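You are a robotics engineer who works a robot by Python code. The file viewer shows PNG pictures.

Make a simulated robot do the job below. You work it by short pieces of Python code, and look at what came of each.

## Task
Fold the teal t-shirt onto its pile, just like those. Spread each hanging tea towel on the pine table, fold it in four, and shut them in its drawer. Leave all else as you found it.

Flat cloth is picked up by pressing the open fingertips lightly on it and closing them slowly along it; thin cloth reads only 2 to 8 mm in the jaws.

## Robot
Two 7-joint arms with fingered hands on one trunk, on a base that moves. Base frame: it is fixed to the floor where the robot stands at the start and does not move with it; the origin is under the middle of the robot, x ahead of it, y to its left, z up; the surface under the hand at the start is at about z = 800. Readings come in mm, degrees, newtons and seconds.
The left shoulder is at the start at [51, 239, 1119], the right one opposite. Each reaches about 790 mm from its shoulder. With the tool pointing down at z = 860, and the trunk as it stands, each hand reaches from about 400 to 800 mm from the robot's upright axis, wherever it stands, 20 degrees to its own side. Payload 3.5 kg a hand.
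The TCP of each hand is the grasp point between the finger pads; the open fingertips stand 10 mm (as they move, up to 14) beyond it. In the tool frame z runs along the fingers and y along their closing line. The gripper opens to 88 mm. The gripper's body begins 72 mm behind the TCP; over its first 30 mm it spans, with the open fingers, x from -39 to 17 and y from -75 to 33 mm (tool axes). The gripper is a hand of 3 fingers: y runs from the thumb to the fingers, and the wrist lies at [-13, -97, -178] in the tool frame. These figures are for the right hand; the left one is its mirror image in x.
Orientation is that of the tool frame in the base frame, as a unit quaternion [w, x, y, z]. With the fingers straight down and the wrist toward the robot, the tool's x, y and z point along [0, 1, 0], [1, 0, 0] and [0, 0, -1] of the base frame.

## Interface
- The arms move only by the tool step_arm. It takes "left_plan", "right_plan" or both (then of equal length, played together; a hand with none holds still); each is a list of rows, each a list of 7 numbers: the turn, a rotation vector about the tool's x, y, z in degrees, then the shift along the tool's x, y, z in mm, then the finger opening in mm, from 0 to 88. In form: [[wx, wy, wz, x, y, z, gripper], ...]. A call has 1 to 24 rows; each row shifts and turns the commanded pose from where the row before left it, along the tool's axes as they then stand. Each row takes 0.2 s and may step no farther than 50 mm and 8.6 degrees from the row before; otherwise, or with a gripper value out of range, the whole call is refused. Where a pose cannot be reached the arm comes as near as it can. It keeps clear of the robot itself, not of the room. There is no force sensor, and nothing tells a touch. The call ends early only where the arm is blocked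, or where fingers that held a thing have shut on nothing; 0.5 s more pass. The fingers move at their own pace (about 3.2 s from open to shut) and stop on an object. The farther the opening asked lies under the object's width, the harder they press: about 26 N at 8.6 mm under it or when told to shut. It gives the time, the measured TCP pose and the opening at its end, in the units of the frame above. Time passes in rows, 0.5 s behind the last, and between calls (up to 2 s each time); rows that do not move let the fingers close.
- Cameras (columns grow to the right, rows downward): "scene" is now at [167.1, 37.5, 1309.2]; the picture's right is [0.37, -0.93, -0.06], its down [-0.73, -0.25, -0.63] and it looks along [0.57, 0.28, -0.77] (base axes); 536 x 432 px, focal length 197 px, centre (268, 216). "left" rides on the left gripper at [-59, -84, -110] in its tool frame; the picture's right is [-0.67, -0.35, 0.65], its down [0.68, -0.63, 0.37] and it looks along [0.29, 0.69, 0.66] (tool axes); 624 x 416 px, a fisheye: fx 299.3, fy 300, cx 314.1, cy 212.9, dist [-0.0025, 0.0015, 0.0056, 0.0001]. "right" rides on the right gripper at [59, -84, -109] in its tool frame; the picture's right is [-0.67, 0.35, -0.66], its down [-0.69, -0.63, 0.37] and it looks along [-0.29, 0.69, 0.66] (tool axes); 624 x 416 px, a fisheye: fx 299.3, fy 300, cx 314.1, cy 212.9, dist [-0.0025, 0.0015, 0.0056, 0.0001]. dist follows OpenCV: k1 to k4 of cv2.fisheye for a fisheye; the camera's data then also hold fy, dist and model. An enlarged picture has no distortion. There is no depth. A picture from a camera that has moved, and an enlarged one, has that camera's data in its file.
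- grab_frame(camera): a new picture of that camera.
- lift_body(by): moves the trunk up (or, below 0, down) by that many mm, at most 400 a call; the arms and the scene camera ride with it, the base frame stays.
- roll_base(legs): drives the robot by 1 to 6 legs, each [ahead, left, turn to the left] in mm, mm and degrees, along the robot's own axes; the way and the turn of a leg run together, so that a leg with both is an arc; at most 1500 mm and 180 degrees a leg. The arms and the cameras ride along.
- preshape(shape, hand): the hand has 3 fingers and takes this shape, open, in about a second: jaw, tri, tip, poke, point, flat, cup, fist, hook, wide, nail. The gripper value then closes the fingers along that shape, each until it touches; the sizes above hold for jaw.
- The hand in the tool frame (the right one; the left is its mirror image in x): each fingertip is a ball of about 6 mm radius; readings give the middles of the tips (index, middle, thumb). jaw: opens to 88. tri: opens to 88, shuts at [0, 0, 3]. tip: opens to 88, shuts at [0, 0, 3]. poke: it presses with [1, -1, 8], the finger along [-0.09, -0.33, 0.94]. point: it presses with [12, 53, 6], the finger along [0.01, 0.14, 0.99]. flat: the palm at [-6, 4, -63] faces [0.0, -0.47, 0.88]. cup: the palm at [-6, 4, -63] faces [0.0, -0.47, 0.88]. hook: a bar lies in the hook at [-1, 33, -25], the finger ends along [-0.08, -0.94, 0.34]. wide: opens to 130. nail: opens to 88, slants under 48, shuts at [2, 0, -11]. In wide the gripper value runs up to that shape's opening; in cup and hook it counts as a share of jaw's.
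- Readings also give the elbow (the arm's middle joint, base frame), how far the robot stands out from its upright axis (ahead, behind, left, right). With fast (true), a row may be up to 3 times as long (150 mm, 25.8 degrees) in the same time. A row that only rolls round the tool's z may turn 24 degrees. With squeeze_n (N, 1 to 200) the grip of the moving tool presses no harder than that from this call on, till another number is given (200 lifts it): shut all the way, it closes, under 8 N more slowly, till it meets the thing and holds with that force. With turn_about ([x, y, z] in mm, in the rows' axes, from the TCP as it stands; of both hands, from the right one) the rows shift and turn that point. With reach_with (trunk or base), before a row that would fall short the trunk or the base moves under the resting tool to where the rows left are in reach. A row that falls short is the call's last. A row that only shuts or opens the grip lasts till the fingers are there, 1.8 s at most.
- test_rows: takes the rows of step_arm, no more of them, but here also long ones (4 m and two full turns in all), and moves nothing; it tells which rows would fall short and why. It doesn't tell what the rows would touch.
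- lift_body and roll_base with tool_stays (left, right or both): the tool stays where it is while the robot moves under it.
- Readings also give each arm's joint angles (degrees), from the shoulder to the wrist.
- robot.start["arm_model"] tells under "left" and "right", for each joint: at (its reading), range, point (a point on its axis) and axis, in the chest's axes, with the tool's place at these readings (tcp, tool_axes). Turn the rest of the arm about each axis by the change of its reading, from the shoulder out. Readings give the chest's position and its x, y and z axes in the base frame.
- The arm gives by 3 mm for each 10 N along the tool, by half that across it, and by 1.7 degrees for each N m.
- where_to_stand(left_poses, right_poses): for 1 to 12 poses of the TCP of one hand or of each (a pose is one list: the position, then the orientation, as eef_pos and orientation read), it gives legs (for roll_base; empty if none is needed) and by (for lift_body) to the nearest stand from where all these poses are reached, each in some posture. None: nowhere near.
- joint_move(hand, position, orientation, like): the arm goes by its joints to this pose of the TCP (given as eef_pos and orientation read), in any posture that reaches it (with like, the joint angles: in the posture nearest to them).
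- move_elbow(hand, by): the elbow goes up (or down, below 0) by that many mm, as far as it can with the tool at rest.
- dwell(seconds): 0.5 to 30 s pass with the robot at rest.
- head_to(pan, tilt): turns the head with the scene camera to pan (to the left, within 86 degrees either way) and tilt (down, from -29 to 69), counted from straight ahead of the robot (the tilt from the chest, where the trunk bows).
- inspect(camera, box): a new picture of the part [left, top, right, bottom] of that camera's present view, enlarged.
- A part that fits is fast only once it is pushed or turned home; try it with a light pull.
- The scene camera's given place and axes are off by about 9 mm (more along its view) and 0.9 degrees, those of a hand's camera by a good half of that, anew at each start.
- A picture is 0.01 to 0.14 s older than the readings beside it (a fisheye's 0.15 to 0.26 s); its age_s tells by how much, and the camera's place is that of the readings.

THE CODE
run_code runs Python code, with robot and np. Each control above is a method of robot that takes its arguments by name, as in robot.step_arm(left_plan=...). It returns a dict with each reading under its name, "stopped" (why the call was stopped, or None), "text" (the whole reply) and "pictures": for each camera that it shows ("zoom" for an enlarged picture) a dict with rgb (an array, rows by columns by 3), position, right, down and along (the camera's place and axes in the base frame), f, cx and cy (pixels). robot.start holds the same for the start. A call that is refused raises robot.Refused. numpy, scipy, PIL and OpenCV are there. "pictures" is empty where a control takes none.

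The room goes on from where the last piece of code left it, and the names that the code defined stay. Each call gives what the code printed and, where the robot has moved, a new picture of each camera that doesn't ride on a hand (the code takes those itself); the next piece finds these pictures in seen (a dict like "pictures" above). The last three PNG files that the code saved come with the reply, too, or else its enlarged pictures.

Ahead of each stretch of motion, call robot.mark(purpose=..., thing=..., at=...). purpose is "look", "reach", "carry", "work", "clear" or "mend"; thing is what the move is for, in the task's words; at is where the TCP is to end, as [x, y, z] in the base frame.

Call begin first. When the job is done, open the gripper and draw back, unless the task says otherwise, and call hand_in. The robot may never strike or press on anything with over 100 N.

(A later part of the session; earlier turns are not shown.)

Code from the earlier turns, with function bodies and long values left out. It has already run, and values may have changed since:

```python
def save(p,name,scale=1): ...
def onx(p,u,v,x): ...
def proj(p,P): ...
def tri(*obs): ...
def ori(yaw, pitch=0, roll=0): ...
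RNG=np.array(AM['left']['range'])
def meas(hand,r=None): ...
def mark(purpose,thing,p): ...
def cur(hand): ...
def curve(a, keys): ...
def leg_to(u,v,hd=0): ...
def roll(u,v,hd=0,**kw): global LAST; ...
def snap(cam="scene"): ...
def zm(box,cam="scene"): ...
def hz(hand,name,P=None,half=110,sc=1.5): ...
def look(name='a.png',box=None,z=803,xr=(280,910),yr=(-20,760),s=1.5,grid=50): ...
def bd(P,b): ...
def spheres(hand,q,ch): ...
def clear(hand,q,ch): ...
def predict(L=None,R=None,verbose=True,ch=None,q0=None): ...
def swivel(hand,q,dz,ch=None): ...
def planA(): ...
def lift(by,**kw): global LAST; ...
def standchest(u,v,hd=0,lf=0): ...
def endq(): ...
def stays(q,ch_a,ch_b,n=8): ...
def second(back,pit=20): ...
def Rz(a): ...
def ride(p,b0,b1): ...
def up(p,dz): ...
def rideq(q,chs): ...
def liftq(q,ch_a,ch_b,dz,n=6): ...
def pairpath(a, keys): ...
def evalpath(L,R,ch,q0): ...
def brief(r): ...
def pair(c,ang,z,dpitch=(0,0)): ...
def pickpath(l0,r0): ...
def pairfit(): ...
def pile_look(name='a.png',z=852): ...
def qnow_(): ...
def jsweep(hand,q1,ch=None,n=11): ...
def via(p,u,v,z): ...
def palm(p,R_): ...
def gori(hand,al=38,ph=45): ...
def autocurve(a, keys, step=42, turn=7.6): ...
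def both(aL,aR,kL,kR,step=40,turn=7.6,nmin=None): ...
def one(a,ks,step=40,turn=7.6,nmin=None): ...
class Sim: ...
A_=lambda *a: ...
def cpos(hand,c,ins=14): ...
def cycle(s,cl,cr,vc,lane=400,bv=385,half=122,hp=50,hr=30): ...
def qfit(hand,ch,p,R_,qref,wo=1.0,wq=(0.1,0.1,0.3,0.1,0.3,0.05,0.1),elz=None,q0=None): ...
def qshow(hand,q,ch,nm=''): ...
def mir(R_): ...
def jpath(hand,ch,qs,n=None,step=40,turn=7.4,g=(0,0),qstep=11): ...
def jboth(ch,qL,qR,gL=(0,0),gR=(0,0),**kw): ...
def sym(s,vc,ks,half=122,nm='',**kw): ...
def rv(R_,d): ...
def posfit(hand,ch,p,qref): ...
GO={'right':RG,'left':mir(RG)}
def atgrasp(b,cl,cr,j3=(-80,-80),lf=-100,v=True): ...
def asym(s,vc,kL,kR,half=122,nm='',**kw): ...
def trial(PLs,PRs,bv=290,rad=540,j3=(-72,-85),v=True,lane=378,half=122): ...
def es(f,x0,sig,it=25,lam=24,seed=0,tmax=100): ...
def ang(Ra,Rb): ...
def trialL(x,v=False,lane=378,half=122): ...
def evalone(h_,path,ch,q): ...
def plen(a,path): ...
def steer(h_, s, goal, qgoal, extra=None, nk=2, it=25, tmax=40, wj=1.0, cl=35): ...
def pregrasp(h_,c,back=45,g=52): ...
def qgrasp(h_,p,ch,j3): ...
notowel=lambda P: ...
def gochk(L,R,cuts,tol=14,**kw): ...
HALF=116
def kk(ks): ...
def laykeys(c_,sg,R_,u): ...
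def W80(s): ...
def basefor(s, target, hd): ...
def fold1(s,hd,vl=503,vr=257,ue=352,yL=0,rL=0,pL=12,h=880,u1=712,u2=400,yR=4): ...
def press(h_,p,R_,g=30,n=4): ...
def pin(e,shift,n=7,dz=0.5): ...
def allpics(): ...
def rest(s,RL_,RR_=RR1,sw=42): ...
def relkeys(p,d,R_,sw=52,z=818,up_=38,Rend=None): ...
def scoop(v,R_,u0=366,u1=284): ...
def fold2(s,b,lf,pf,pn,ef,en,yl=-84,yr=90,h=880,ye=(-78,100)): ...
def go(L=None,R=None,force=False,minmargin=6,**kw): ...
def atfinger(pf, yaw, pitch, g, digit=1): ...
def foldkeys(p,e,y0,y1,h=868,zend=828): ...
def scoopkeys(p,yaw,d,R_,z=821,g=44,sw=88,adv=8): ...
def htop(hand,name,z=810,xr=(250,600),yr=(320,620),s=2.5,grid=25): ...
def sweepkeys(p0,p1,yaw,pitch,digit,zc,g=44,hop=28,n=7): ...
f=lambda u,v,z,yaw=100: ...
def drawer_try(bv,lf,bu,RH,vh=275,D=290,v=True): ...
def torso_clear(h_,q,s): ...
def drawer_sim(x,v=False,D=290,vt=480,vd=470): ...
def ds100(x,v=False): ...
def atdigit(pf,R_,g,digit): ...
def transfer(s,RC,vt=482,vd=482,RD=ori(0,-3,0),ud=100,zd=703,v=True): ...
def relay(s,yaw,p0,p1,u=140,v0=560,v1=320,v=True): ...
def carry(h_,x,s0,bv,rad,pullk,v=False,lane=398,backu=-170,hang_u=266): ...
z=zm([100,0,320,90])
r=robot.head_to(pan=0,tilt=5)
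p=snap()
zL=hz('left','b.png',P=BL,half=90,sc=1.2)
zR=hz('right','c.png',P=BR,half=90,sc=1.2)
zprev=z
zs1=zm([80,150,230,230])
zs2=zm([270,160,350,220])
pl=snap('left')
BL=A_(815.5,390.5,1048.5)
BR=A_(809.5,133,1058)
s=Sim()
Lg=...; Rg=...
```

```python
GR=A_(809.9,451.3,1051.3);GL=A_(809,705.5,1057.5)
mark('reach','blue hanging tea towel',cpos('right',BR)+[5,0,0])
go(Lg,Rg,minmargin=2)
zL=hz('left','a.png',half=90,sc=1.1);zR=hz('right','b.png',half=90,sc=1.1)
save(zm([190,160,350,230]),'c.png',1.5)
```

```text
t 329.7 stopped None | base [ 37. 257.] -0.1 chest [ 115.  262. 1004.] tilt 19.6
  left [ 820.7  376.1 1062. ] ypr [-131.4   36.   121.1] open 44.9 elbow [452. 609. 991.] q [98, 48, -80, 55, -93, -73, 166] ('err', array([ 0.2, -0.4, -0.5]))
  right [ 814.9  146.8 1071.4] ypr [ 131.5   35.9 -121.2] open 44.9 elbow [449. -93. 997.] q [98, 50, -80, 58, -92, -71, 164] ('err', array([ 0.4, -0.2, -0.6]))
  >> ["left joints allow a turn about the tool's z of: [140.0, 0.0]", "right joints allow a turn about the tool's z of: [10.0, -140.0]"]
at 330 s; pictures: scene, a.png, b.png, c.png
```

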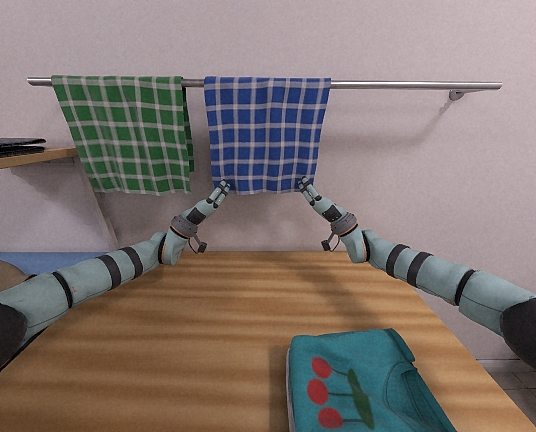

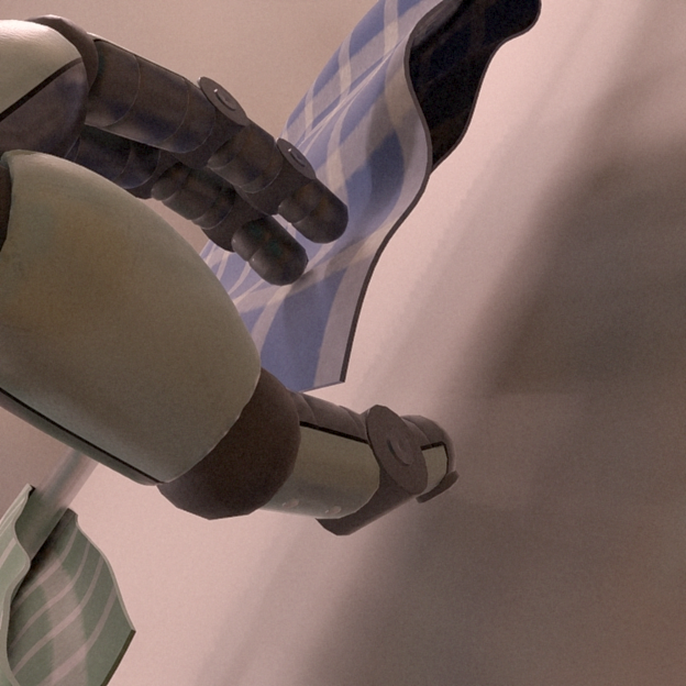

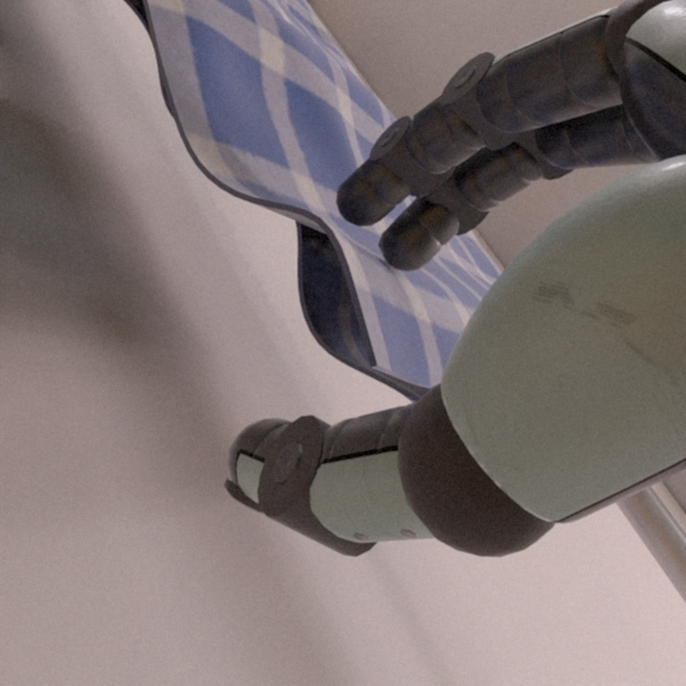

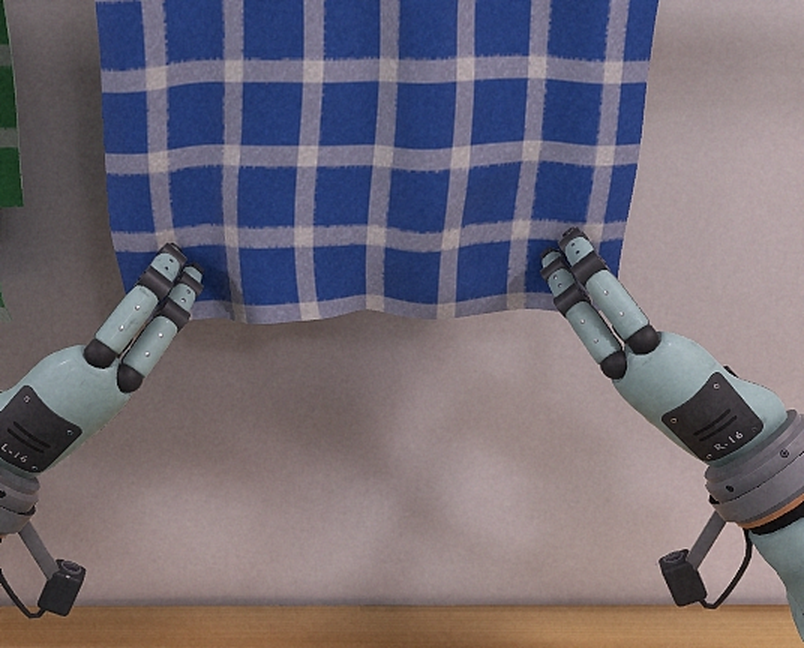

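```python
aL,aR=cur('left'),cur('right')
go([(aL[0],aL[1],0)]*2,[(aR[0],aR[1],0)]*2,force=True)
zL=hz('left','a.png',half=70,sc=1.1);zR=hz('right','b.png',half=70,sc=1.1)
save(zm([190,160,350,230]),'c.png',1.5)
```

```text
t 333.0 stopped None | base [ 37. 257.] -0.1 chest [ 114.  261. 1004.] tilt 19.6
  left [ 820.4  376.5 1062. ] ypr [-131.4   36.   121.2] open 0.0 elbow [453. 609. 991.] q [98, 48, -80, 55, -93, -73, 166] ('err', array([-0.1,  0. , -0.5]))
  right [ 814.3  146.6 1071.2] ypr [ 131.6   35.9 -121.4] open 0.0 elbow [449. -93. 996.] q [98, 50, -80, 58, -92, -71, 164] ('err', array([-0.2, -0.4, -0.8]))
  >> ["left joints allow a turn about the tool's z of: [140.0, 0.0]", "right joints allow a turn about the tool's z of: [10.0, -140.0]"]
at 334 s; pictures: scene, a.png, b.png, c.png
```

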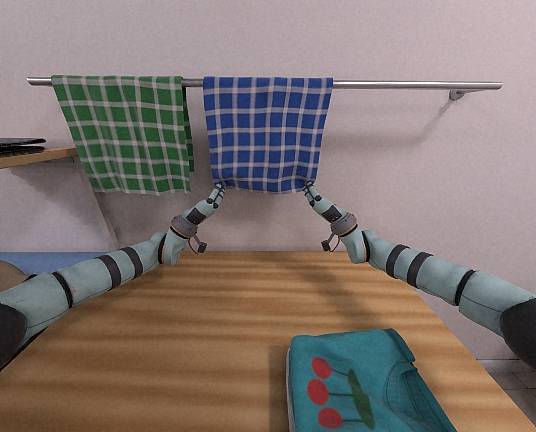

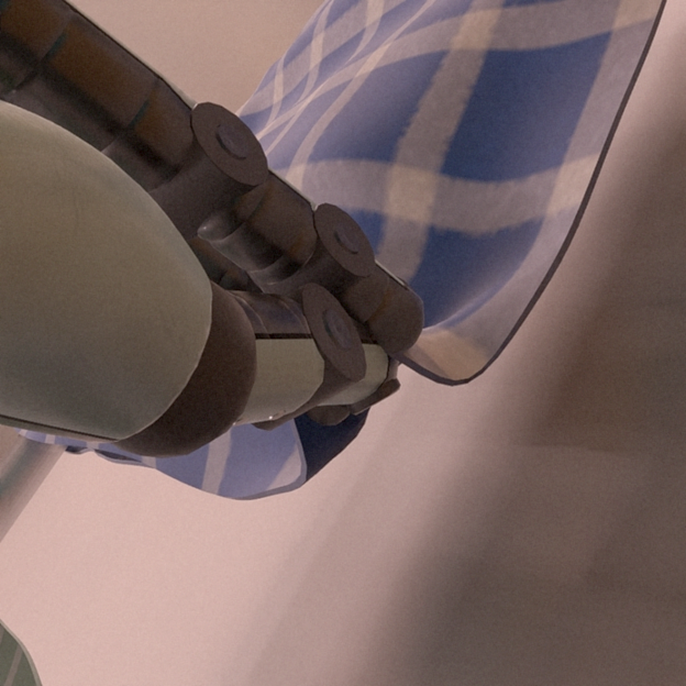

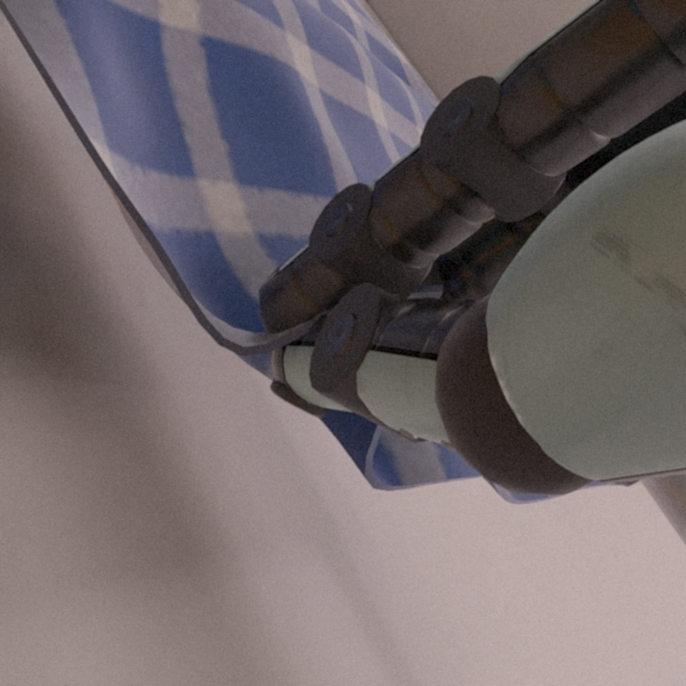

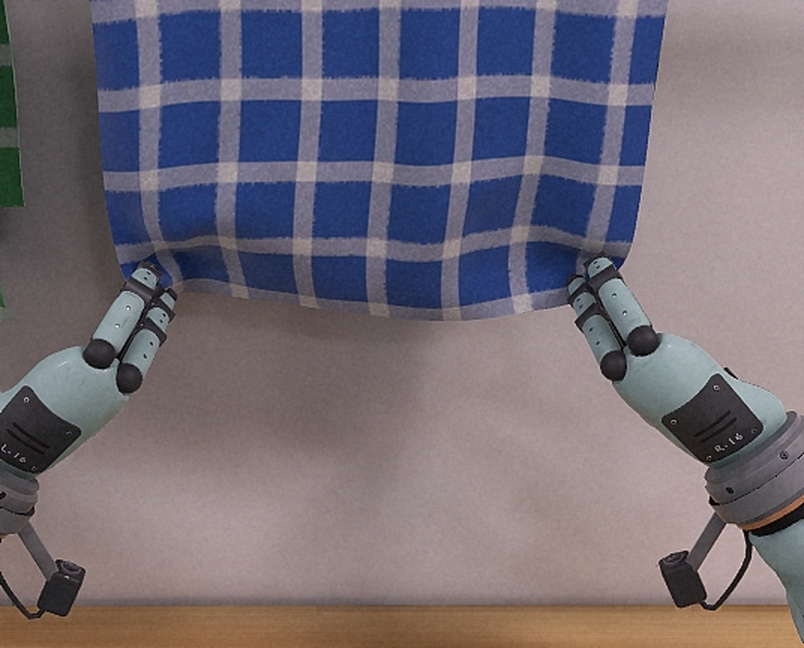

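```python
s=Sim();pkB=[(700,262,1190,0),(598,262,1375,1)]
Lp,Rp=s.keys(*kk(pkB),'pull');print(W80(s))
mark('carry','blue tea towel',Rp[-1][0])
gochk(Lp,Rp,[7],minmargin=4)
p=snap();save(p,'a.png',2)
```

```text
pull[15]: err 0.0 margin 13 dq 16 clear (58, 'pile') aa 81 | l [120, 44, -25, 105, 45, -116, 82] el [449, 560, 1122] | r [134, 64, -46, 101, 69, -89, 83] el [381, -124, 1182]
{'pile': 58}
row 7 dev {'left': [1, 1, -2, 1, 1, -2, 1], 'right': [2, 1, -2, 1, 0, -1, 2]}
t 338.8 stopped None | base [ 37. 257.] -0.1 chest [ 114.  261. 1005.] tilt 19.5
  left [ 598.1  378.1 1375.1] ypr [ 16.3  72.9 -12.1] open 0.0 elbow [ 444.  564. 1128.] q [122, 44, -26, 104, 46, -116, 83] ('err', array([0.1, 0.1, 0.1]))
  right [ 597.   146.2 1374.4] ypr [ 8.3 64.6  2.7] open 0.0 elbow [ 365. -127. 1188.] q [137, 67, -50, 101, 70, -86, 84] ('err', array([-1. ,  0.2, -0.6]))
  >> ["left joints allow a turn about the tool's z of: [300.0, -70.0]", "right joints allow a turn about the tool's z of: [60.0, -130.0]"]
row 15 dev {'left': [1, 2, -2, 0, 2, 0, 2], 'right': [2, 2, -3, 1, 1, 2, 1]}
at 339 s; pictures: scene, a.png
```

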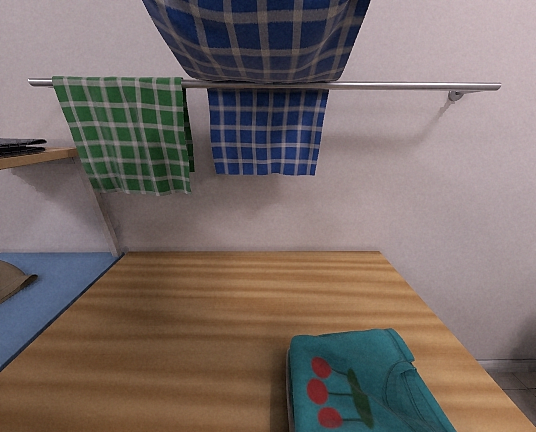

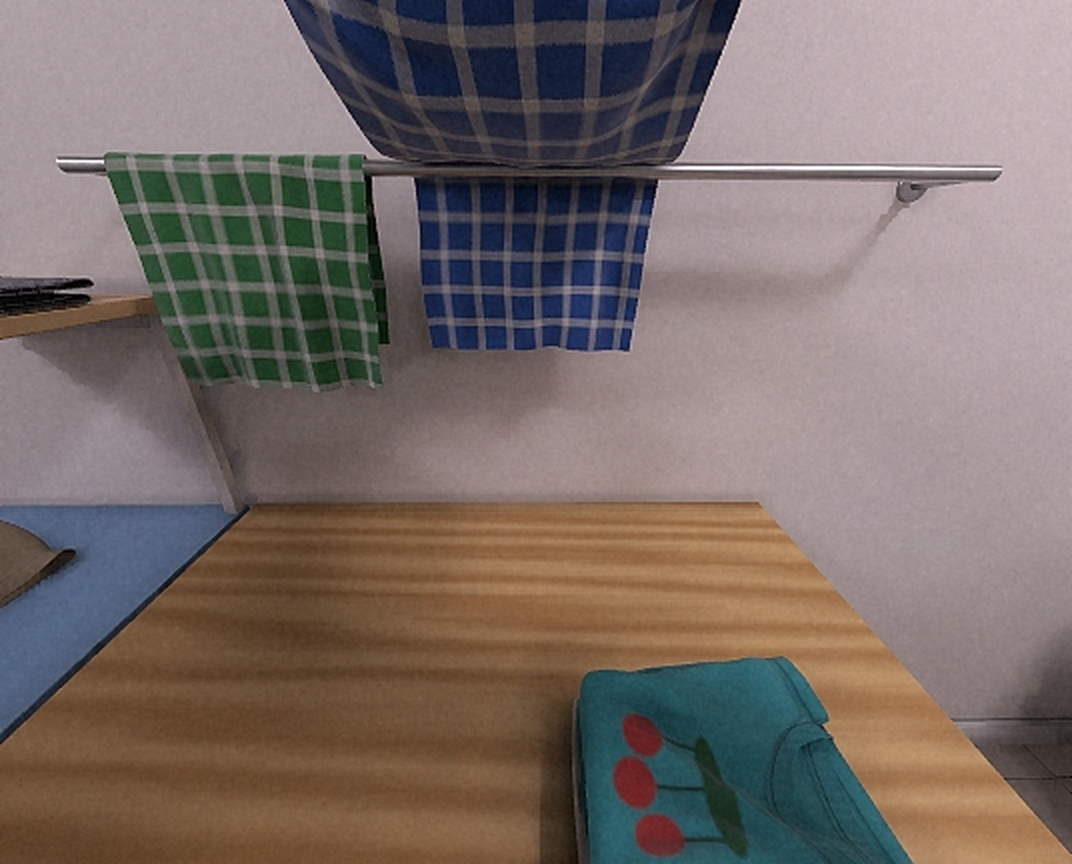

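```python
s=Sim();s.body((-294,290,0),nm='back')
s.keys(*kk([(268,398,1215,2),(345,398,990,3),(411,398,850,4)]),'down');print(W80(s))
mark('carry','blue tea towel',(266,173,1375))
r=roll(-294,290,0)
r=robot.head_to(pan=0,tilt=25);LAST=r
p=snap();save(p,'a.png',2)
```

```text
back: err 0.0 margin 33 dq 0 clear (97, 'upper', 'shelf') aa 999 | l [120, 46, -26, 105, 46, -115, 83] el [115, 598, 1125] | r [137, 66, -51, 101, 69, -87, 85] el [40, -96, 1189]
down[18]: err 0.0 margin 19 dq 10 clear (15, 'post2') aa 73 | l [82, 41, -27, 71, 81, -120, 79] el [115, 630, 932] | r [107, 37, -76, 75, 82, -77, 94] el [142, 11, 1027]
{'pile': 46, 'shelf': 50, 'post2': 15, 'white': 43, 'flour': 49}
t 341.7 stopped None | base [-293.  293.] 0.2 chest [-219.  294. 1005.] tilt 19.5
  left [ 264.5  414.  1375.5] ypr [ 16.9  73.  -12.5] open 0.0 elbow [ 110.  599. 1128.] q [122, 45, -26, 104, 46, -116, 83] ('err', array([0., 0., 0.]))
  right [ 265.2  182.1 1375.1] ypr [ 8.7 64.7  2.5] open 0.0 elbow [  35.  -93. 1188.] q [137, 67, -50, 101, 70, -86, 84] ('err', array([0., 0., 0.]))
at 343 s; pictures: scene, a.png
```

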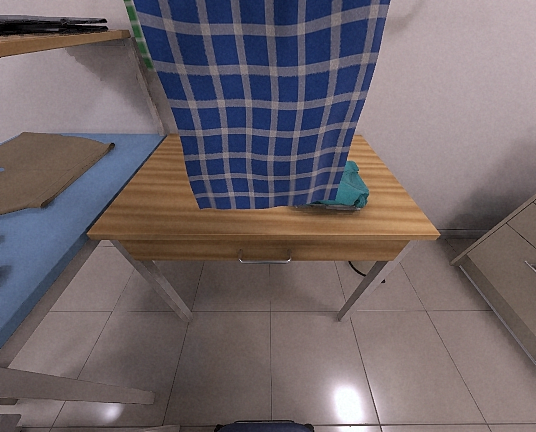

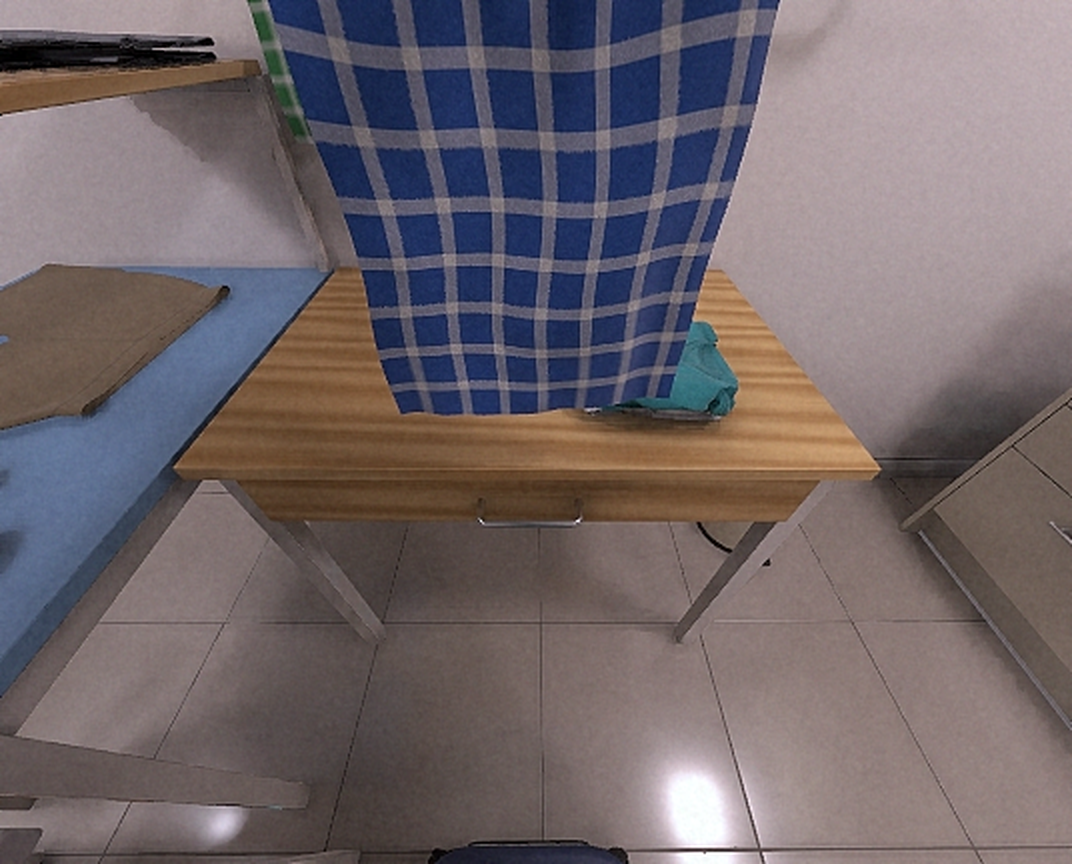

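```python
for ks in ([(268,398,1215,2),(345,398,990,3),(411,398,850,4)],[(234,360,1170,2),(335,398,990,3),(411,398,850,4)],[(234,340,1170,2),(335,385,990,3),(411,398,850,4)],[(234,380,1170,2),(335,398,990,3),(411,398,850,4)]):
    s=Sim();Ld,Rd=s.keys(*kk(ks),'down');print(W80(s), [np.abs(np.array(s.e['Q'][h_])[:,5]).min().round() for h_ in ('left','right')])
```

```text
down[18]: err 0.0 margin 19 dq 10 clear (18, 'post2') aa 73 | l [83, 40, -27, 71, 81, -121, 80] el [116, 631, 931] | r [107, 38, -77, 76, 82, -77, 94] el [143, 10, 1027]
{'pile': 46, 'shelf': 49, 'post2': 18, 'white': 42, 'flour': 50} [np.float64(118.0), np.float64(77.0)]
down[19]: err 0.0 margin 7 dq 10 clear (29, 'white') aa 73 | l [80, 34, -17, 71, 75, -127, 78] el [117, 610, 910] | r [108, 38, -78, 76, 82, -76, 94] el [143, 11, 1030]
{'pile': 46, 'post2': 39, 'white': 29} [np.float64(124.0), np.float64(76.0)]
down[19]: err 0.0 margin 8 dq 10 clear (25, 'white') aa 73 | l [80, 32, -13, 71, 72, -129, 77] el [117, 601, 904] | r [107, 38, -76, 76, 82, -77, 94] el [143, 10, 1027]
{'pile': 46, 'post2': 60, 'white': 25} [np.float64(124.0), np.float64(77.0)]
down[19]: err 0.0 margin 7 dq 10 clear (24, 'post2') aa 73 | l [81, 36, -20, 71, 77, -125, 78] el [116, 617, 916] | r [108, 38, -78, 76, 82, -76, 94] el [143, 11, 1032]
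{'pile': 46, 'post2': 24, 'white': 33, 'flour': 55} [np.float64(123.0), np.float64(76.0)]
at 343 s; pictures: none, as the robot has not moved
```

```python
print(RNG.tolist())
res=[]
for yw in (-20,-5,10):
  for pt in (45,54,64):
    for rl in (0,8,20):
        kl,kr=kk([(236,362,1172,2),(335,398,990,3),(411,398,850,4)]);kl[0]=(kl[0][0],mir(ori(yw,pt,rl)),0)
        s=Sim(v=False);Ld,Rd=s.keys(kl,kr,'down');Q=np.array(s.e['Q']['left']);res.append((s.e['margin'],yw,pt,rl,W80(s),len(Ld),Q[-1].round().tolist()))
for r_ in sorted(res,key=lambda a:-a[0])[:8]: print(r_)
```

```text
[[-66.0, 170.0], [-23.0, 147.0], [-147.0, 147.0], [2.0, 144.0], [-164.0, 164.0], [-164.0, 164.0], [-172.0, 172.0]]
(13, -5, 45, 20, {'pile': 46, 'post2': 30, 'white': 31, 'flour': 59}, 18, [81.0, 35.0, -19.0, 71.0, 76.0, -126.0, 78.0])
(13, 10, 45, 0, {'pile': 46, 'post2': 22, 'white': 37, 'flour': 53}, 18, [81.0, 38.0, -23.0, 71.0, 79.0, -124.0, 79.0])
(13, 10, 45, 8, {'pile': 46, 'post2': 14, 'white': 40, 'flour': 47}, 18, [82.0, 39.0, -25.0, 71.0, 80.0, -122.0, 79.0])
(13, 10, 45, 20, {'pile': 46, 'post2': -1, 'white': 45, 'flour': 38}, 19, [83.0, 41.0, -28.0, 72.0, 82.0, -120.0, 80.0])
(12, 10, 54, 20, {'pile': 46, 'post2': -23, 'white': 38, 'flour': 23}, 20, [84.0, 43.0, -33.0, 72.0, 84.0, -117.0, 80.0])
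(10, -5, 45, 8, {'pile': 46, 'post2': 45, 'white': 23}, 18, [79.0, 31.0, -12.0, 71.0, 72.0, -129.0, 76.0])
(10, 10, 54, 8, {'pile': 46, 'post2': -4, 'white': 46, 'flour': 36}, 19, [83.0, 41.0, -29.0, 72.0, 82.0, -120.0, 80.0])
(9, 10, 54, 0, {'pile': 46, 'post2': 9, 'white': 42, 'flour': 44}, 19, [82.0, 40.0, -26.0, 71.0, 81.0, -121.0, 80.0])
at 343 s; pictures: none, as the robot has not moved
```

```python
kl,kr=kk([(236,362,1172,2),(335,398,990,3),(411,398,850,4)]);kl[0]=(kl[0][0],mir(ori(-5,45,20)),0)
s=Sim();Ld,Rd=s.keys(kl,kr,'down');print(W80(s))
mark('work','blue tea towel: spread on the pine table',Rd[-1][0])
gochk(Ld,Rd,[7],tol=8)
p=snap();save(p,'a.png',2)
```

```text
down[18]: err 0.0 margin 13 dq 10 clear (30, 'post2') aa 73 | l [81, 35, -19, 71, 76, -126, 78] el [116, 616, 915] | r [108, 38, -78, 76, 82, -76, 94] el [143, 11, 1030]
{'pile': 46, 'post2': 30, 'white': 31, 'flour': 59}
row 7 dev {'left': [1, 2, -2, 0, 0, 2, 0], 'right': [0, 1, 1, 0, 0, 0, 0]}
t 348.5 stopped None | base [-293.  293.] 0.2 chest [-218.  295. 1005.] tilt 19.5
  left [411.7 513.9 849.6] ypr [ 12.1 -10.8   2.1] open 0.0 elbow [114. 622. 921.] q [82, 37, -22, 72, 78, -125, 80] ('err', array([ 0.7, -0.1, -0.4]))
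  right [412.4 282.3 849.8] ypr [-0.7  2.5  7.9] open 0.0 elbow [ 139.   10. 1029.] q [108, 39, -76, 76, 82, -77, 94] ('err', array([ 1.4,  0.3, -0.2]))
  >> ["left joints allow a turn about the tool's z of: [80.0, -60.0]", "right joints allow a turn about the tool's z of: [60.0, -90.0]"]
row 18 dev {'left': [1, 1, -2, 1, 2, 0, 2], 'right': [0, 1, 1, 1, -1, 0, 1]}
at 349 s; pictures: scene, a.png
```

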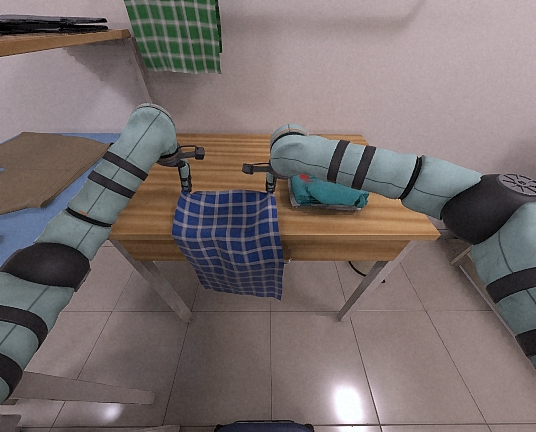

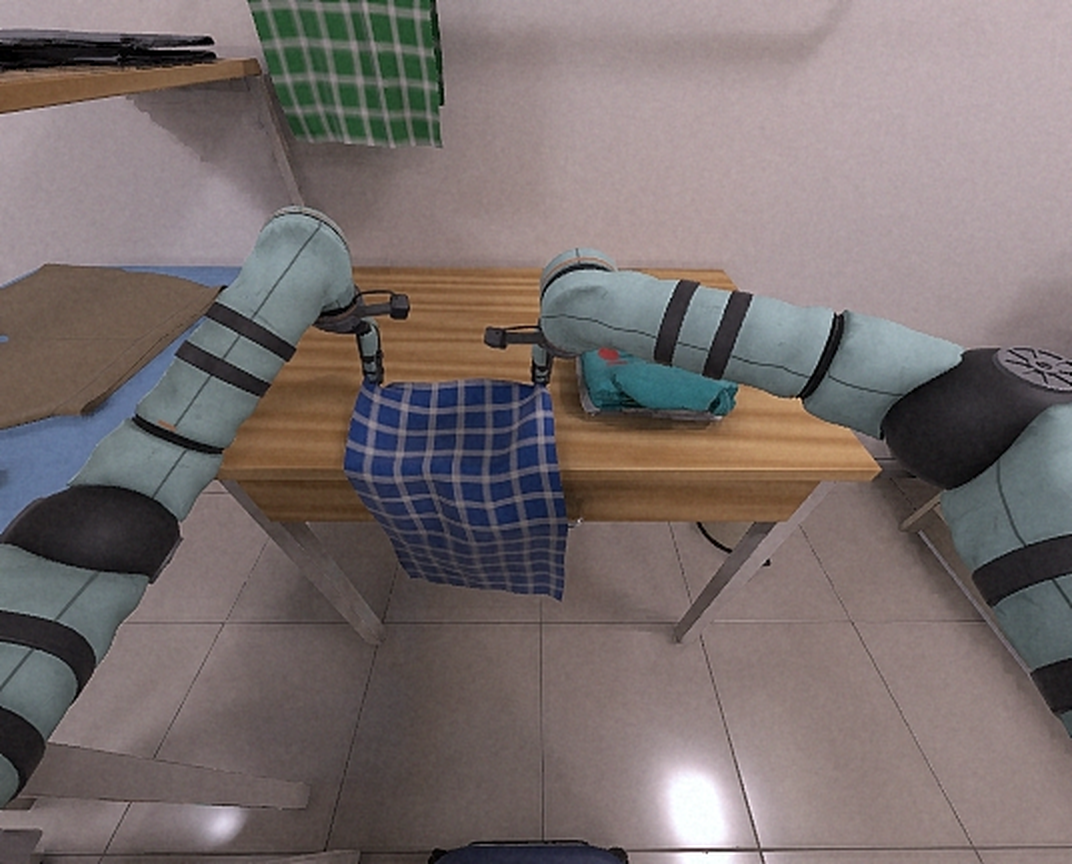

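```python
s=Sim();s.body((20,293,0),nm='fwd')
mark('work','blue tea towel: spread on the pine table',(725,282,850))
r=roll(20,293,0)
p=snap();save(p,'a.png',2);q=look('b.png',xr=(250,900),yr=(150,650),s=1.6)
```

```text
fwd: err 0.0 margin 40 dq 0 clear (45, 'palm', 'pile') aa 999 | l [81, 37, -22, 71, 78, -124, 79] el [431, 620, 921] | r [107, 38, -77, 76, 82, -77, 94] el [456, 9, 1028]
t 351.6 stopped None | base [ 27. 296.] -0.2 chest [ 101.  294. 1005.] tilt 19.5
  left [731.6 510.5 849.6] ypr [ 11.7 -10.8   1.9] open 0.0 elbow [434. 621. 921.] q [82, 37, -22, 72, 78, -125, 80] ('err', array([0., 0., 0.]))
  right [731.4 279.  850. ] ypr [-1.   2.6  8. ] open 0.0 elbow [ 456.    8. 1029.] q [108, 39, -76, 77, 82, -77, 94] ('err', array([0., 0., 0.]))
at 352 s; pictures: scene, a.png, b.png
```

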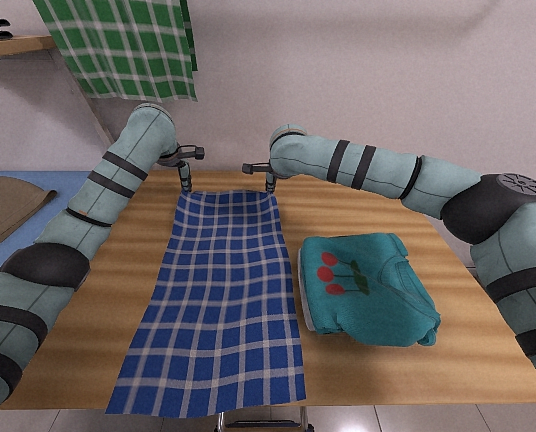

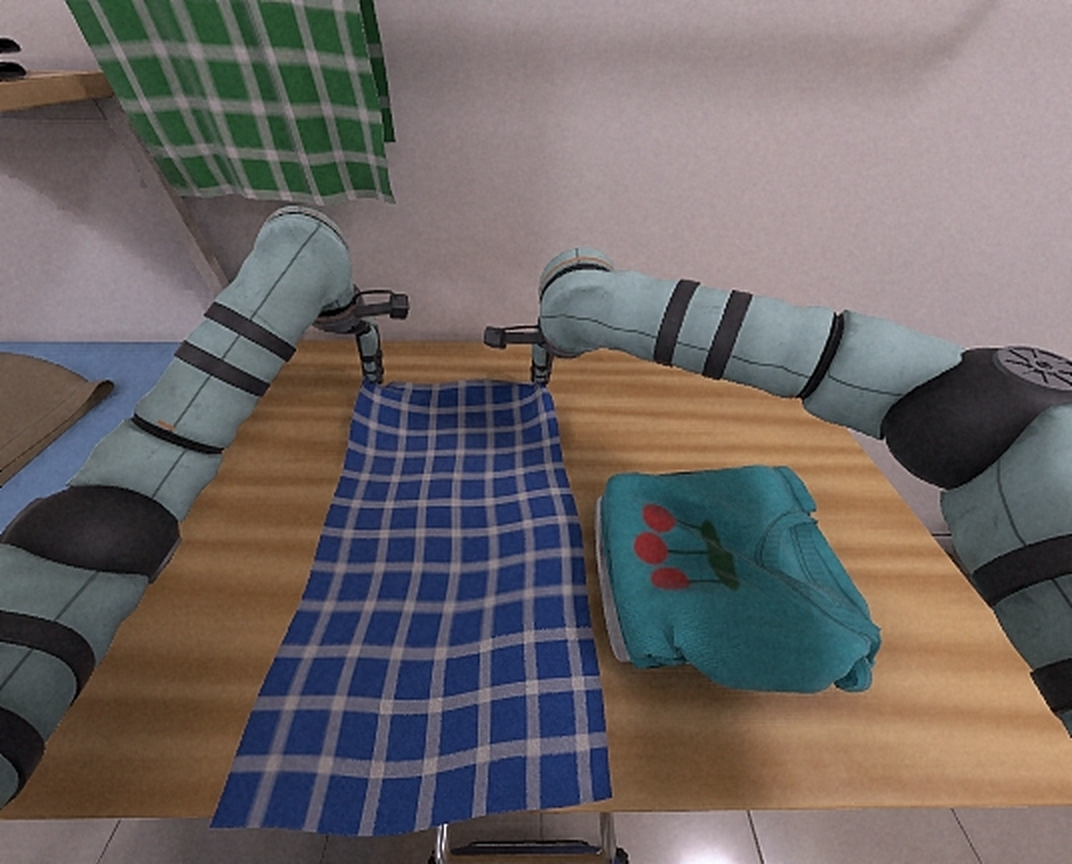

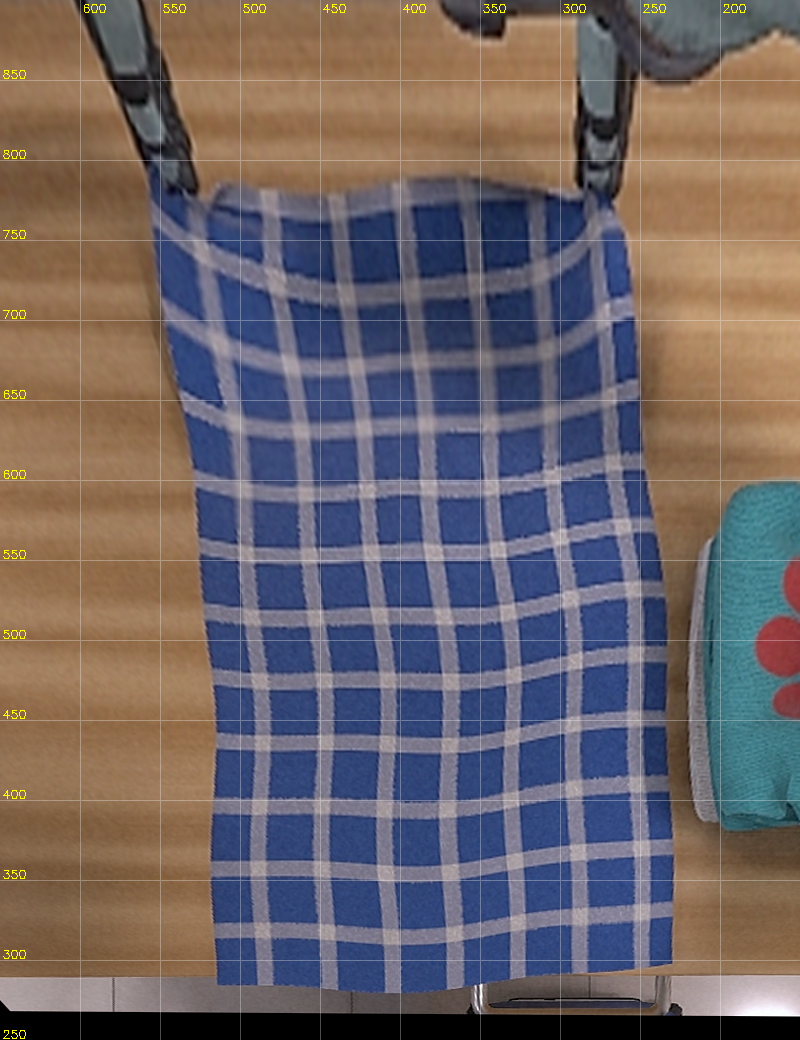

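```python
def laykeys2(c,hd,sg,R_,half=HALF+3):
    f=Rz(hd)@A_(1,0,0);l=Rz(hd)@A_(0,1,0);p0=A_(c[0],c[1],0)+sg*half*l
    at=lambda a,b,z:p0+a*f+sg*b*l+[0,0,z]
    return [(3,at(0,0,821),R_,0),(2,at(6,0,820),R_,16),(4,at(44,8,820),R_,26),(2,at(40,8,848),R_,26)]
s=Sim()
Ll=curve(cur('left'),laykeys2((759,408),4,1,ori(12,-7,2)));Rl=curve(cur('right'),laykeys2((759,408),4,-1,ori(2,2,6)))
s.arms(Ll,Rl,'lay');print(W80(s),[np.array(s.e['Q'][h_])[:,3].min().round() for h_ in ('left','right')])
mark('work','blue tea towel: spread on the pine table',Rl[-1][0])
go(Ll,Rl)
p=snap();save(p,'a.png',2);q=look('b.png',xr=(250,900),yr=(150,650),s=1.6)
```

```text
lay[11]: err 0.0 margin 32 dq 8 clear (41, 'table') aa 71 | l [88, 35, -24, 52, 65, -104, 61] el [452, 601, 950] | r [109, 22, -72, 37, 86, -67, 63] el [464, 95, 1015]
{'table': 41, 'hump': 49} [np.float64(50.0), np.float64(34.0)]
t 355.9 stopped None | base [ 27. 296.] -0.2 chest [ 101.  294. 1005.] tilt 19.6
  left [789.  537.2 848.8] ypr [11.8 -7.1  2. ] open 24.7 elbow [446. 601. 951.] q [89, 35, -24, 52, 66, -106, 62] ('err', array([-1. , -0.3,  0.8]))
  right [806.9 282.8 848.1] ypr [1.8 2.1 6. ] open 25.7 elbow [ 460.   88. 1015.] q [109, 23, -71, 40, 85, -69, 64] ('err', array([-0.9, -1.3,  0.1]))
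  >> ["left joints allow a turn about the tool's z of: [50.0, -40.0]", "right joints allow a turn about the tool's z of: [20.0, -30.0]"]
at 356 s; pictures: scene, a.png, b.png
```

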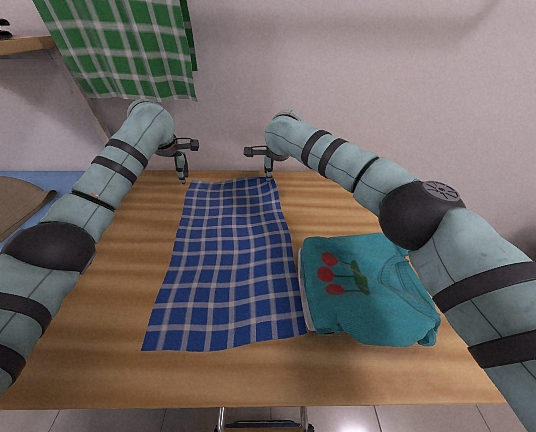

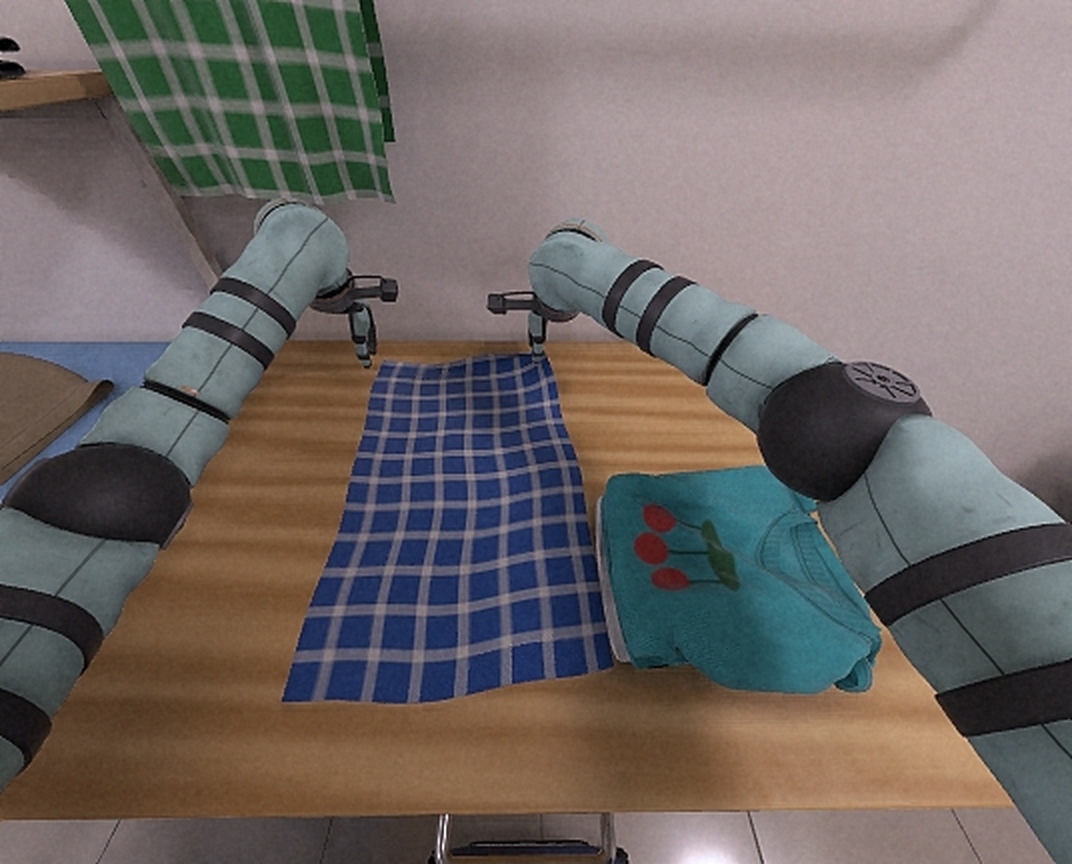

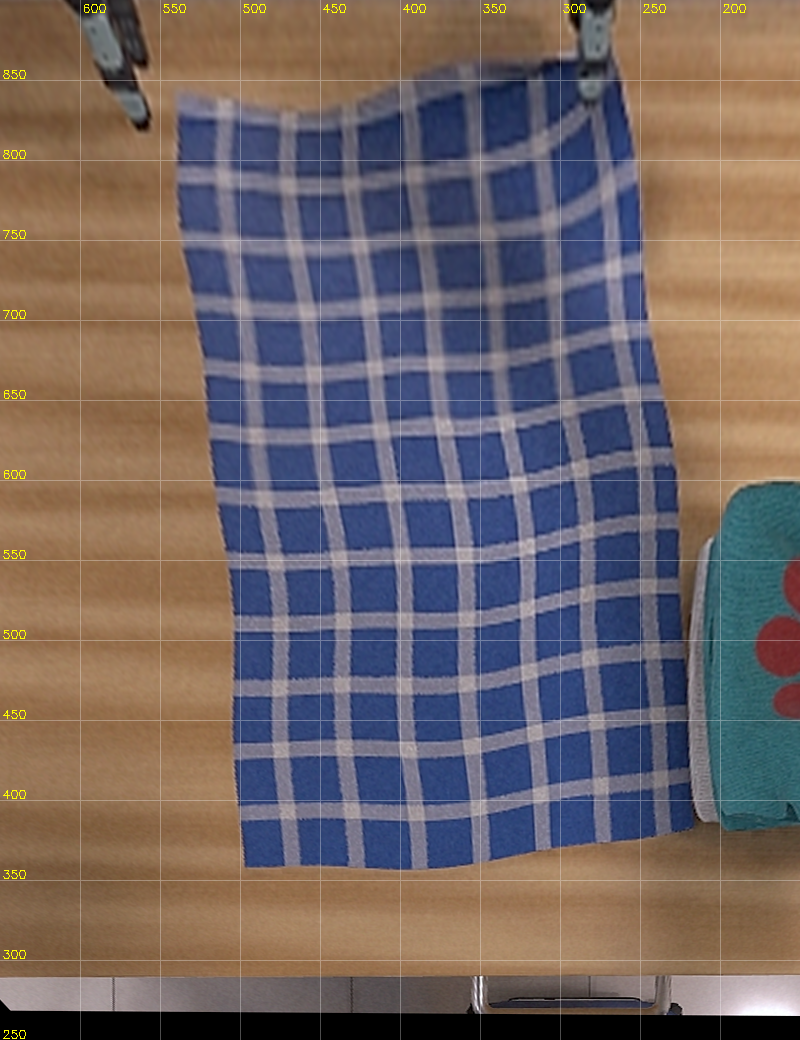

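```python
zL=hz('left','a.png',half=120,sc=1.2);zR=hz('right','b.png',half=120,sc=1.2)
save(zm([170,150,300,215]),'c.png',2)
```

```text
at 356 s; pictures: a.png, b.png, c.png
```

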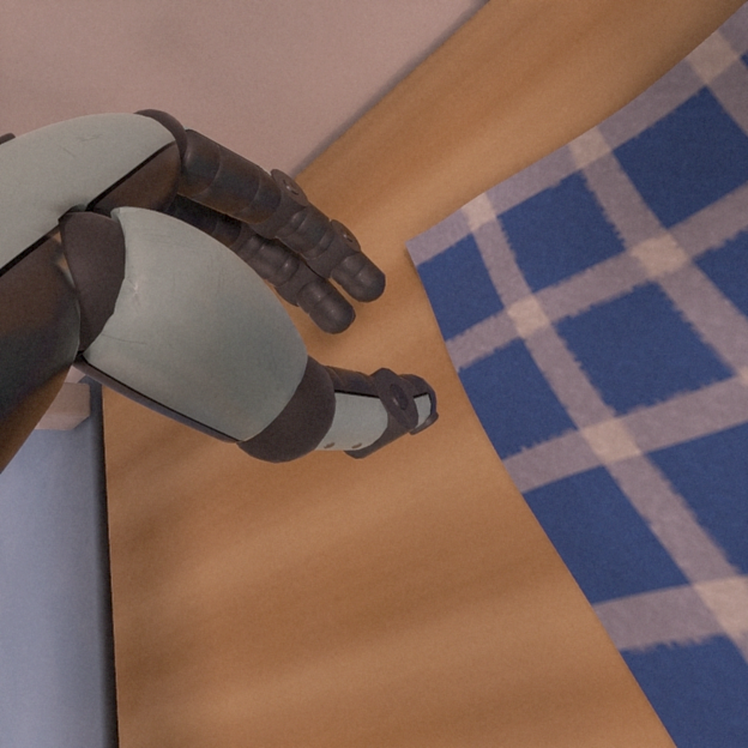

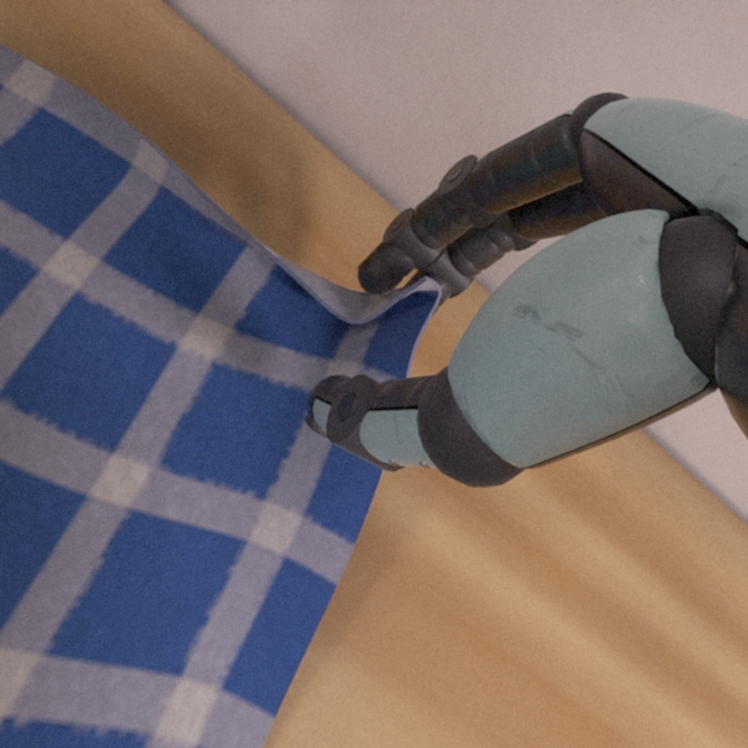

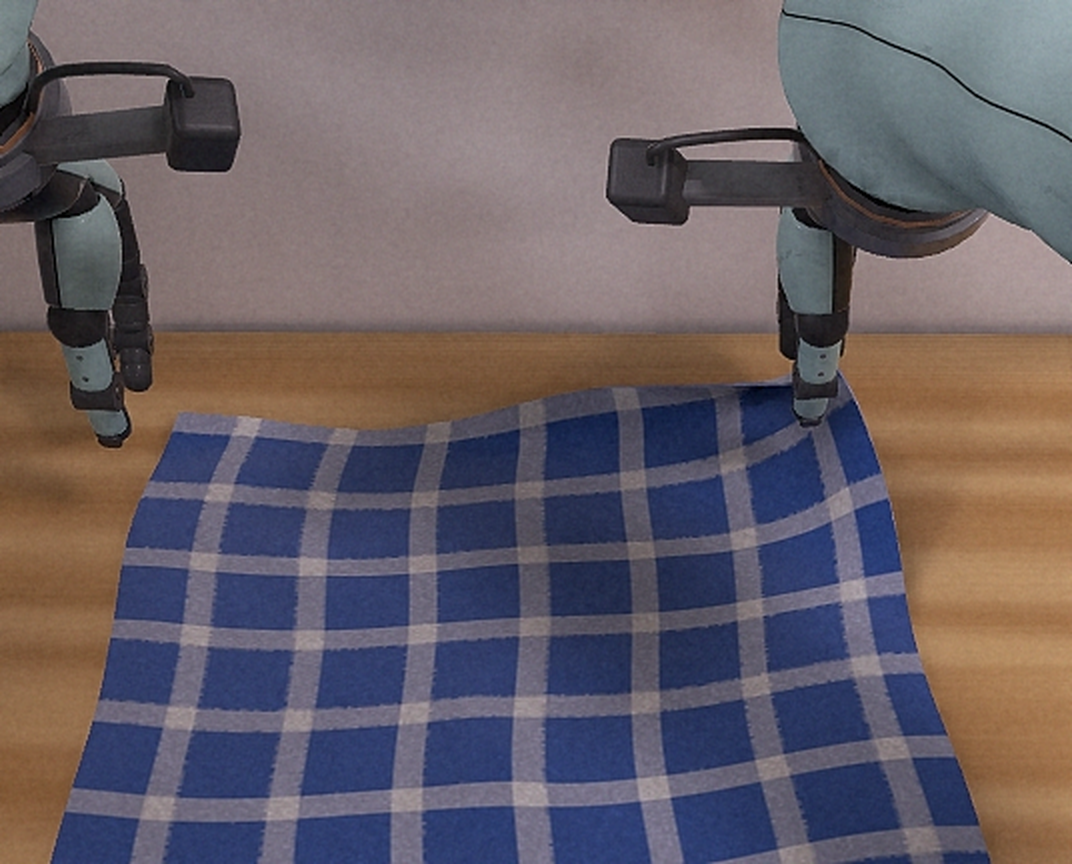

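```python
zR=hz('right','a.png',P=meas('right')[0]+[18,0,5],half=45,sc=1.5);save(zm([255,165,290,190]),'b.png',1.5)
pl=snap('left');uv=proj(pl,meas('right')[0]+[15,0,0]);print(uv)
if 0<uv[0]<624 and 0<uv[1]<416:
    z=zm([max(0,uv[0]-45),max(0,uv[1]-35),min(624,uv[0]+45),min(416,uv[1]+35)],'left');save(z,'c.png',1.3)
```

```text
[629.43703231 -41.5572409 ]
at 356 s; pictures: a.png, b.png
```

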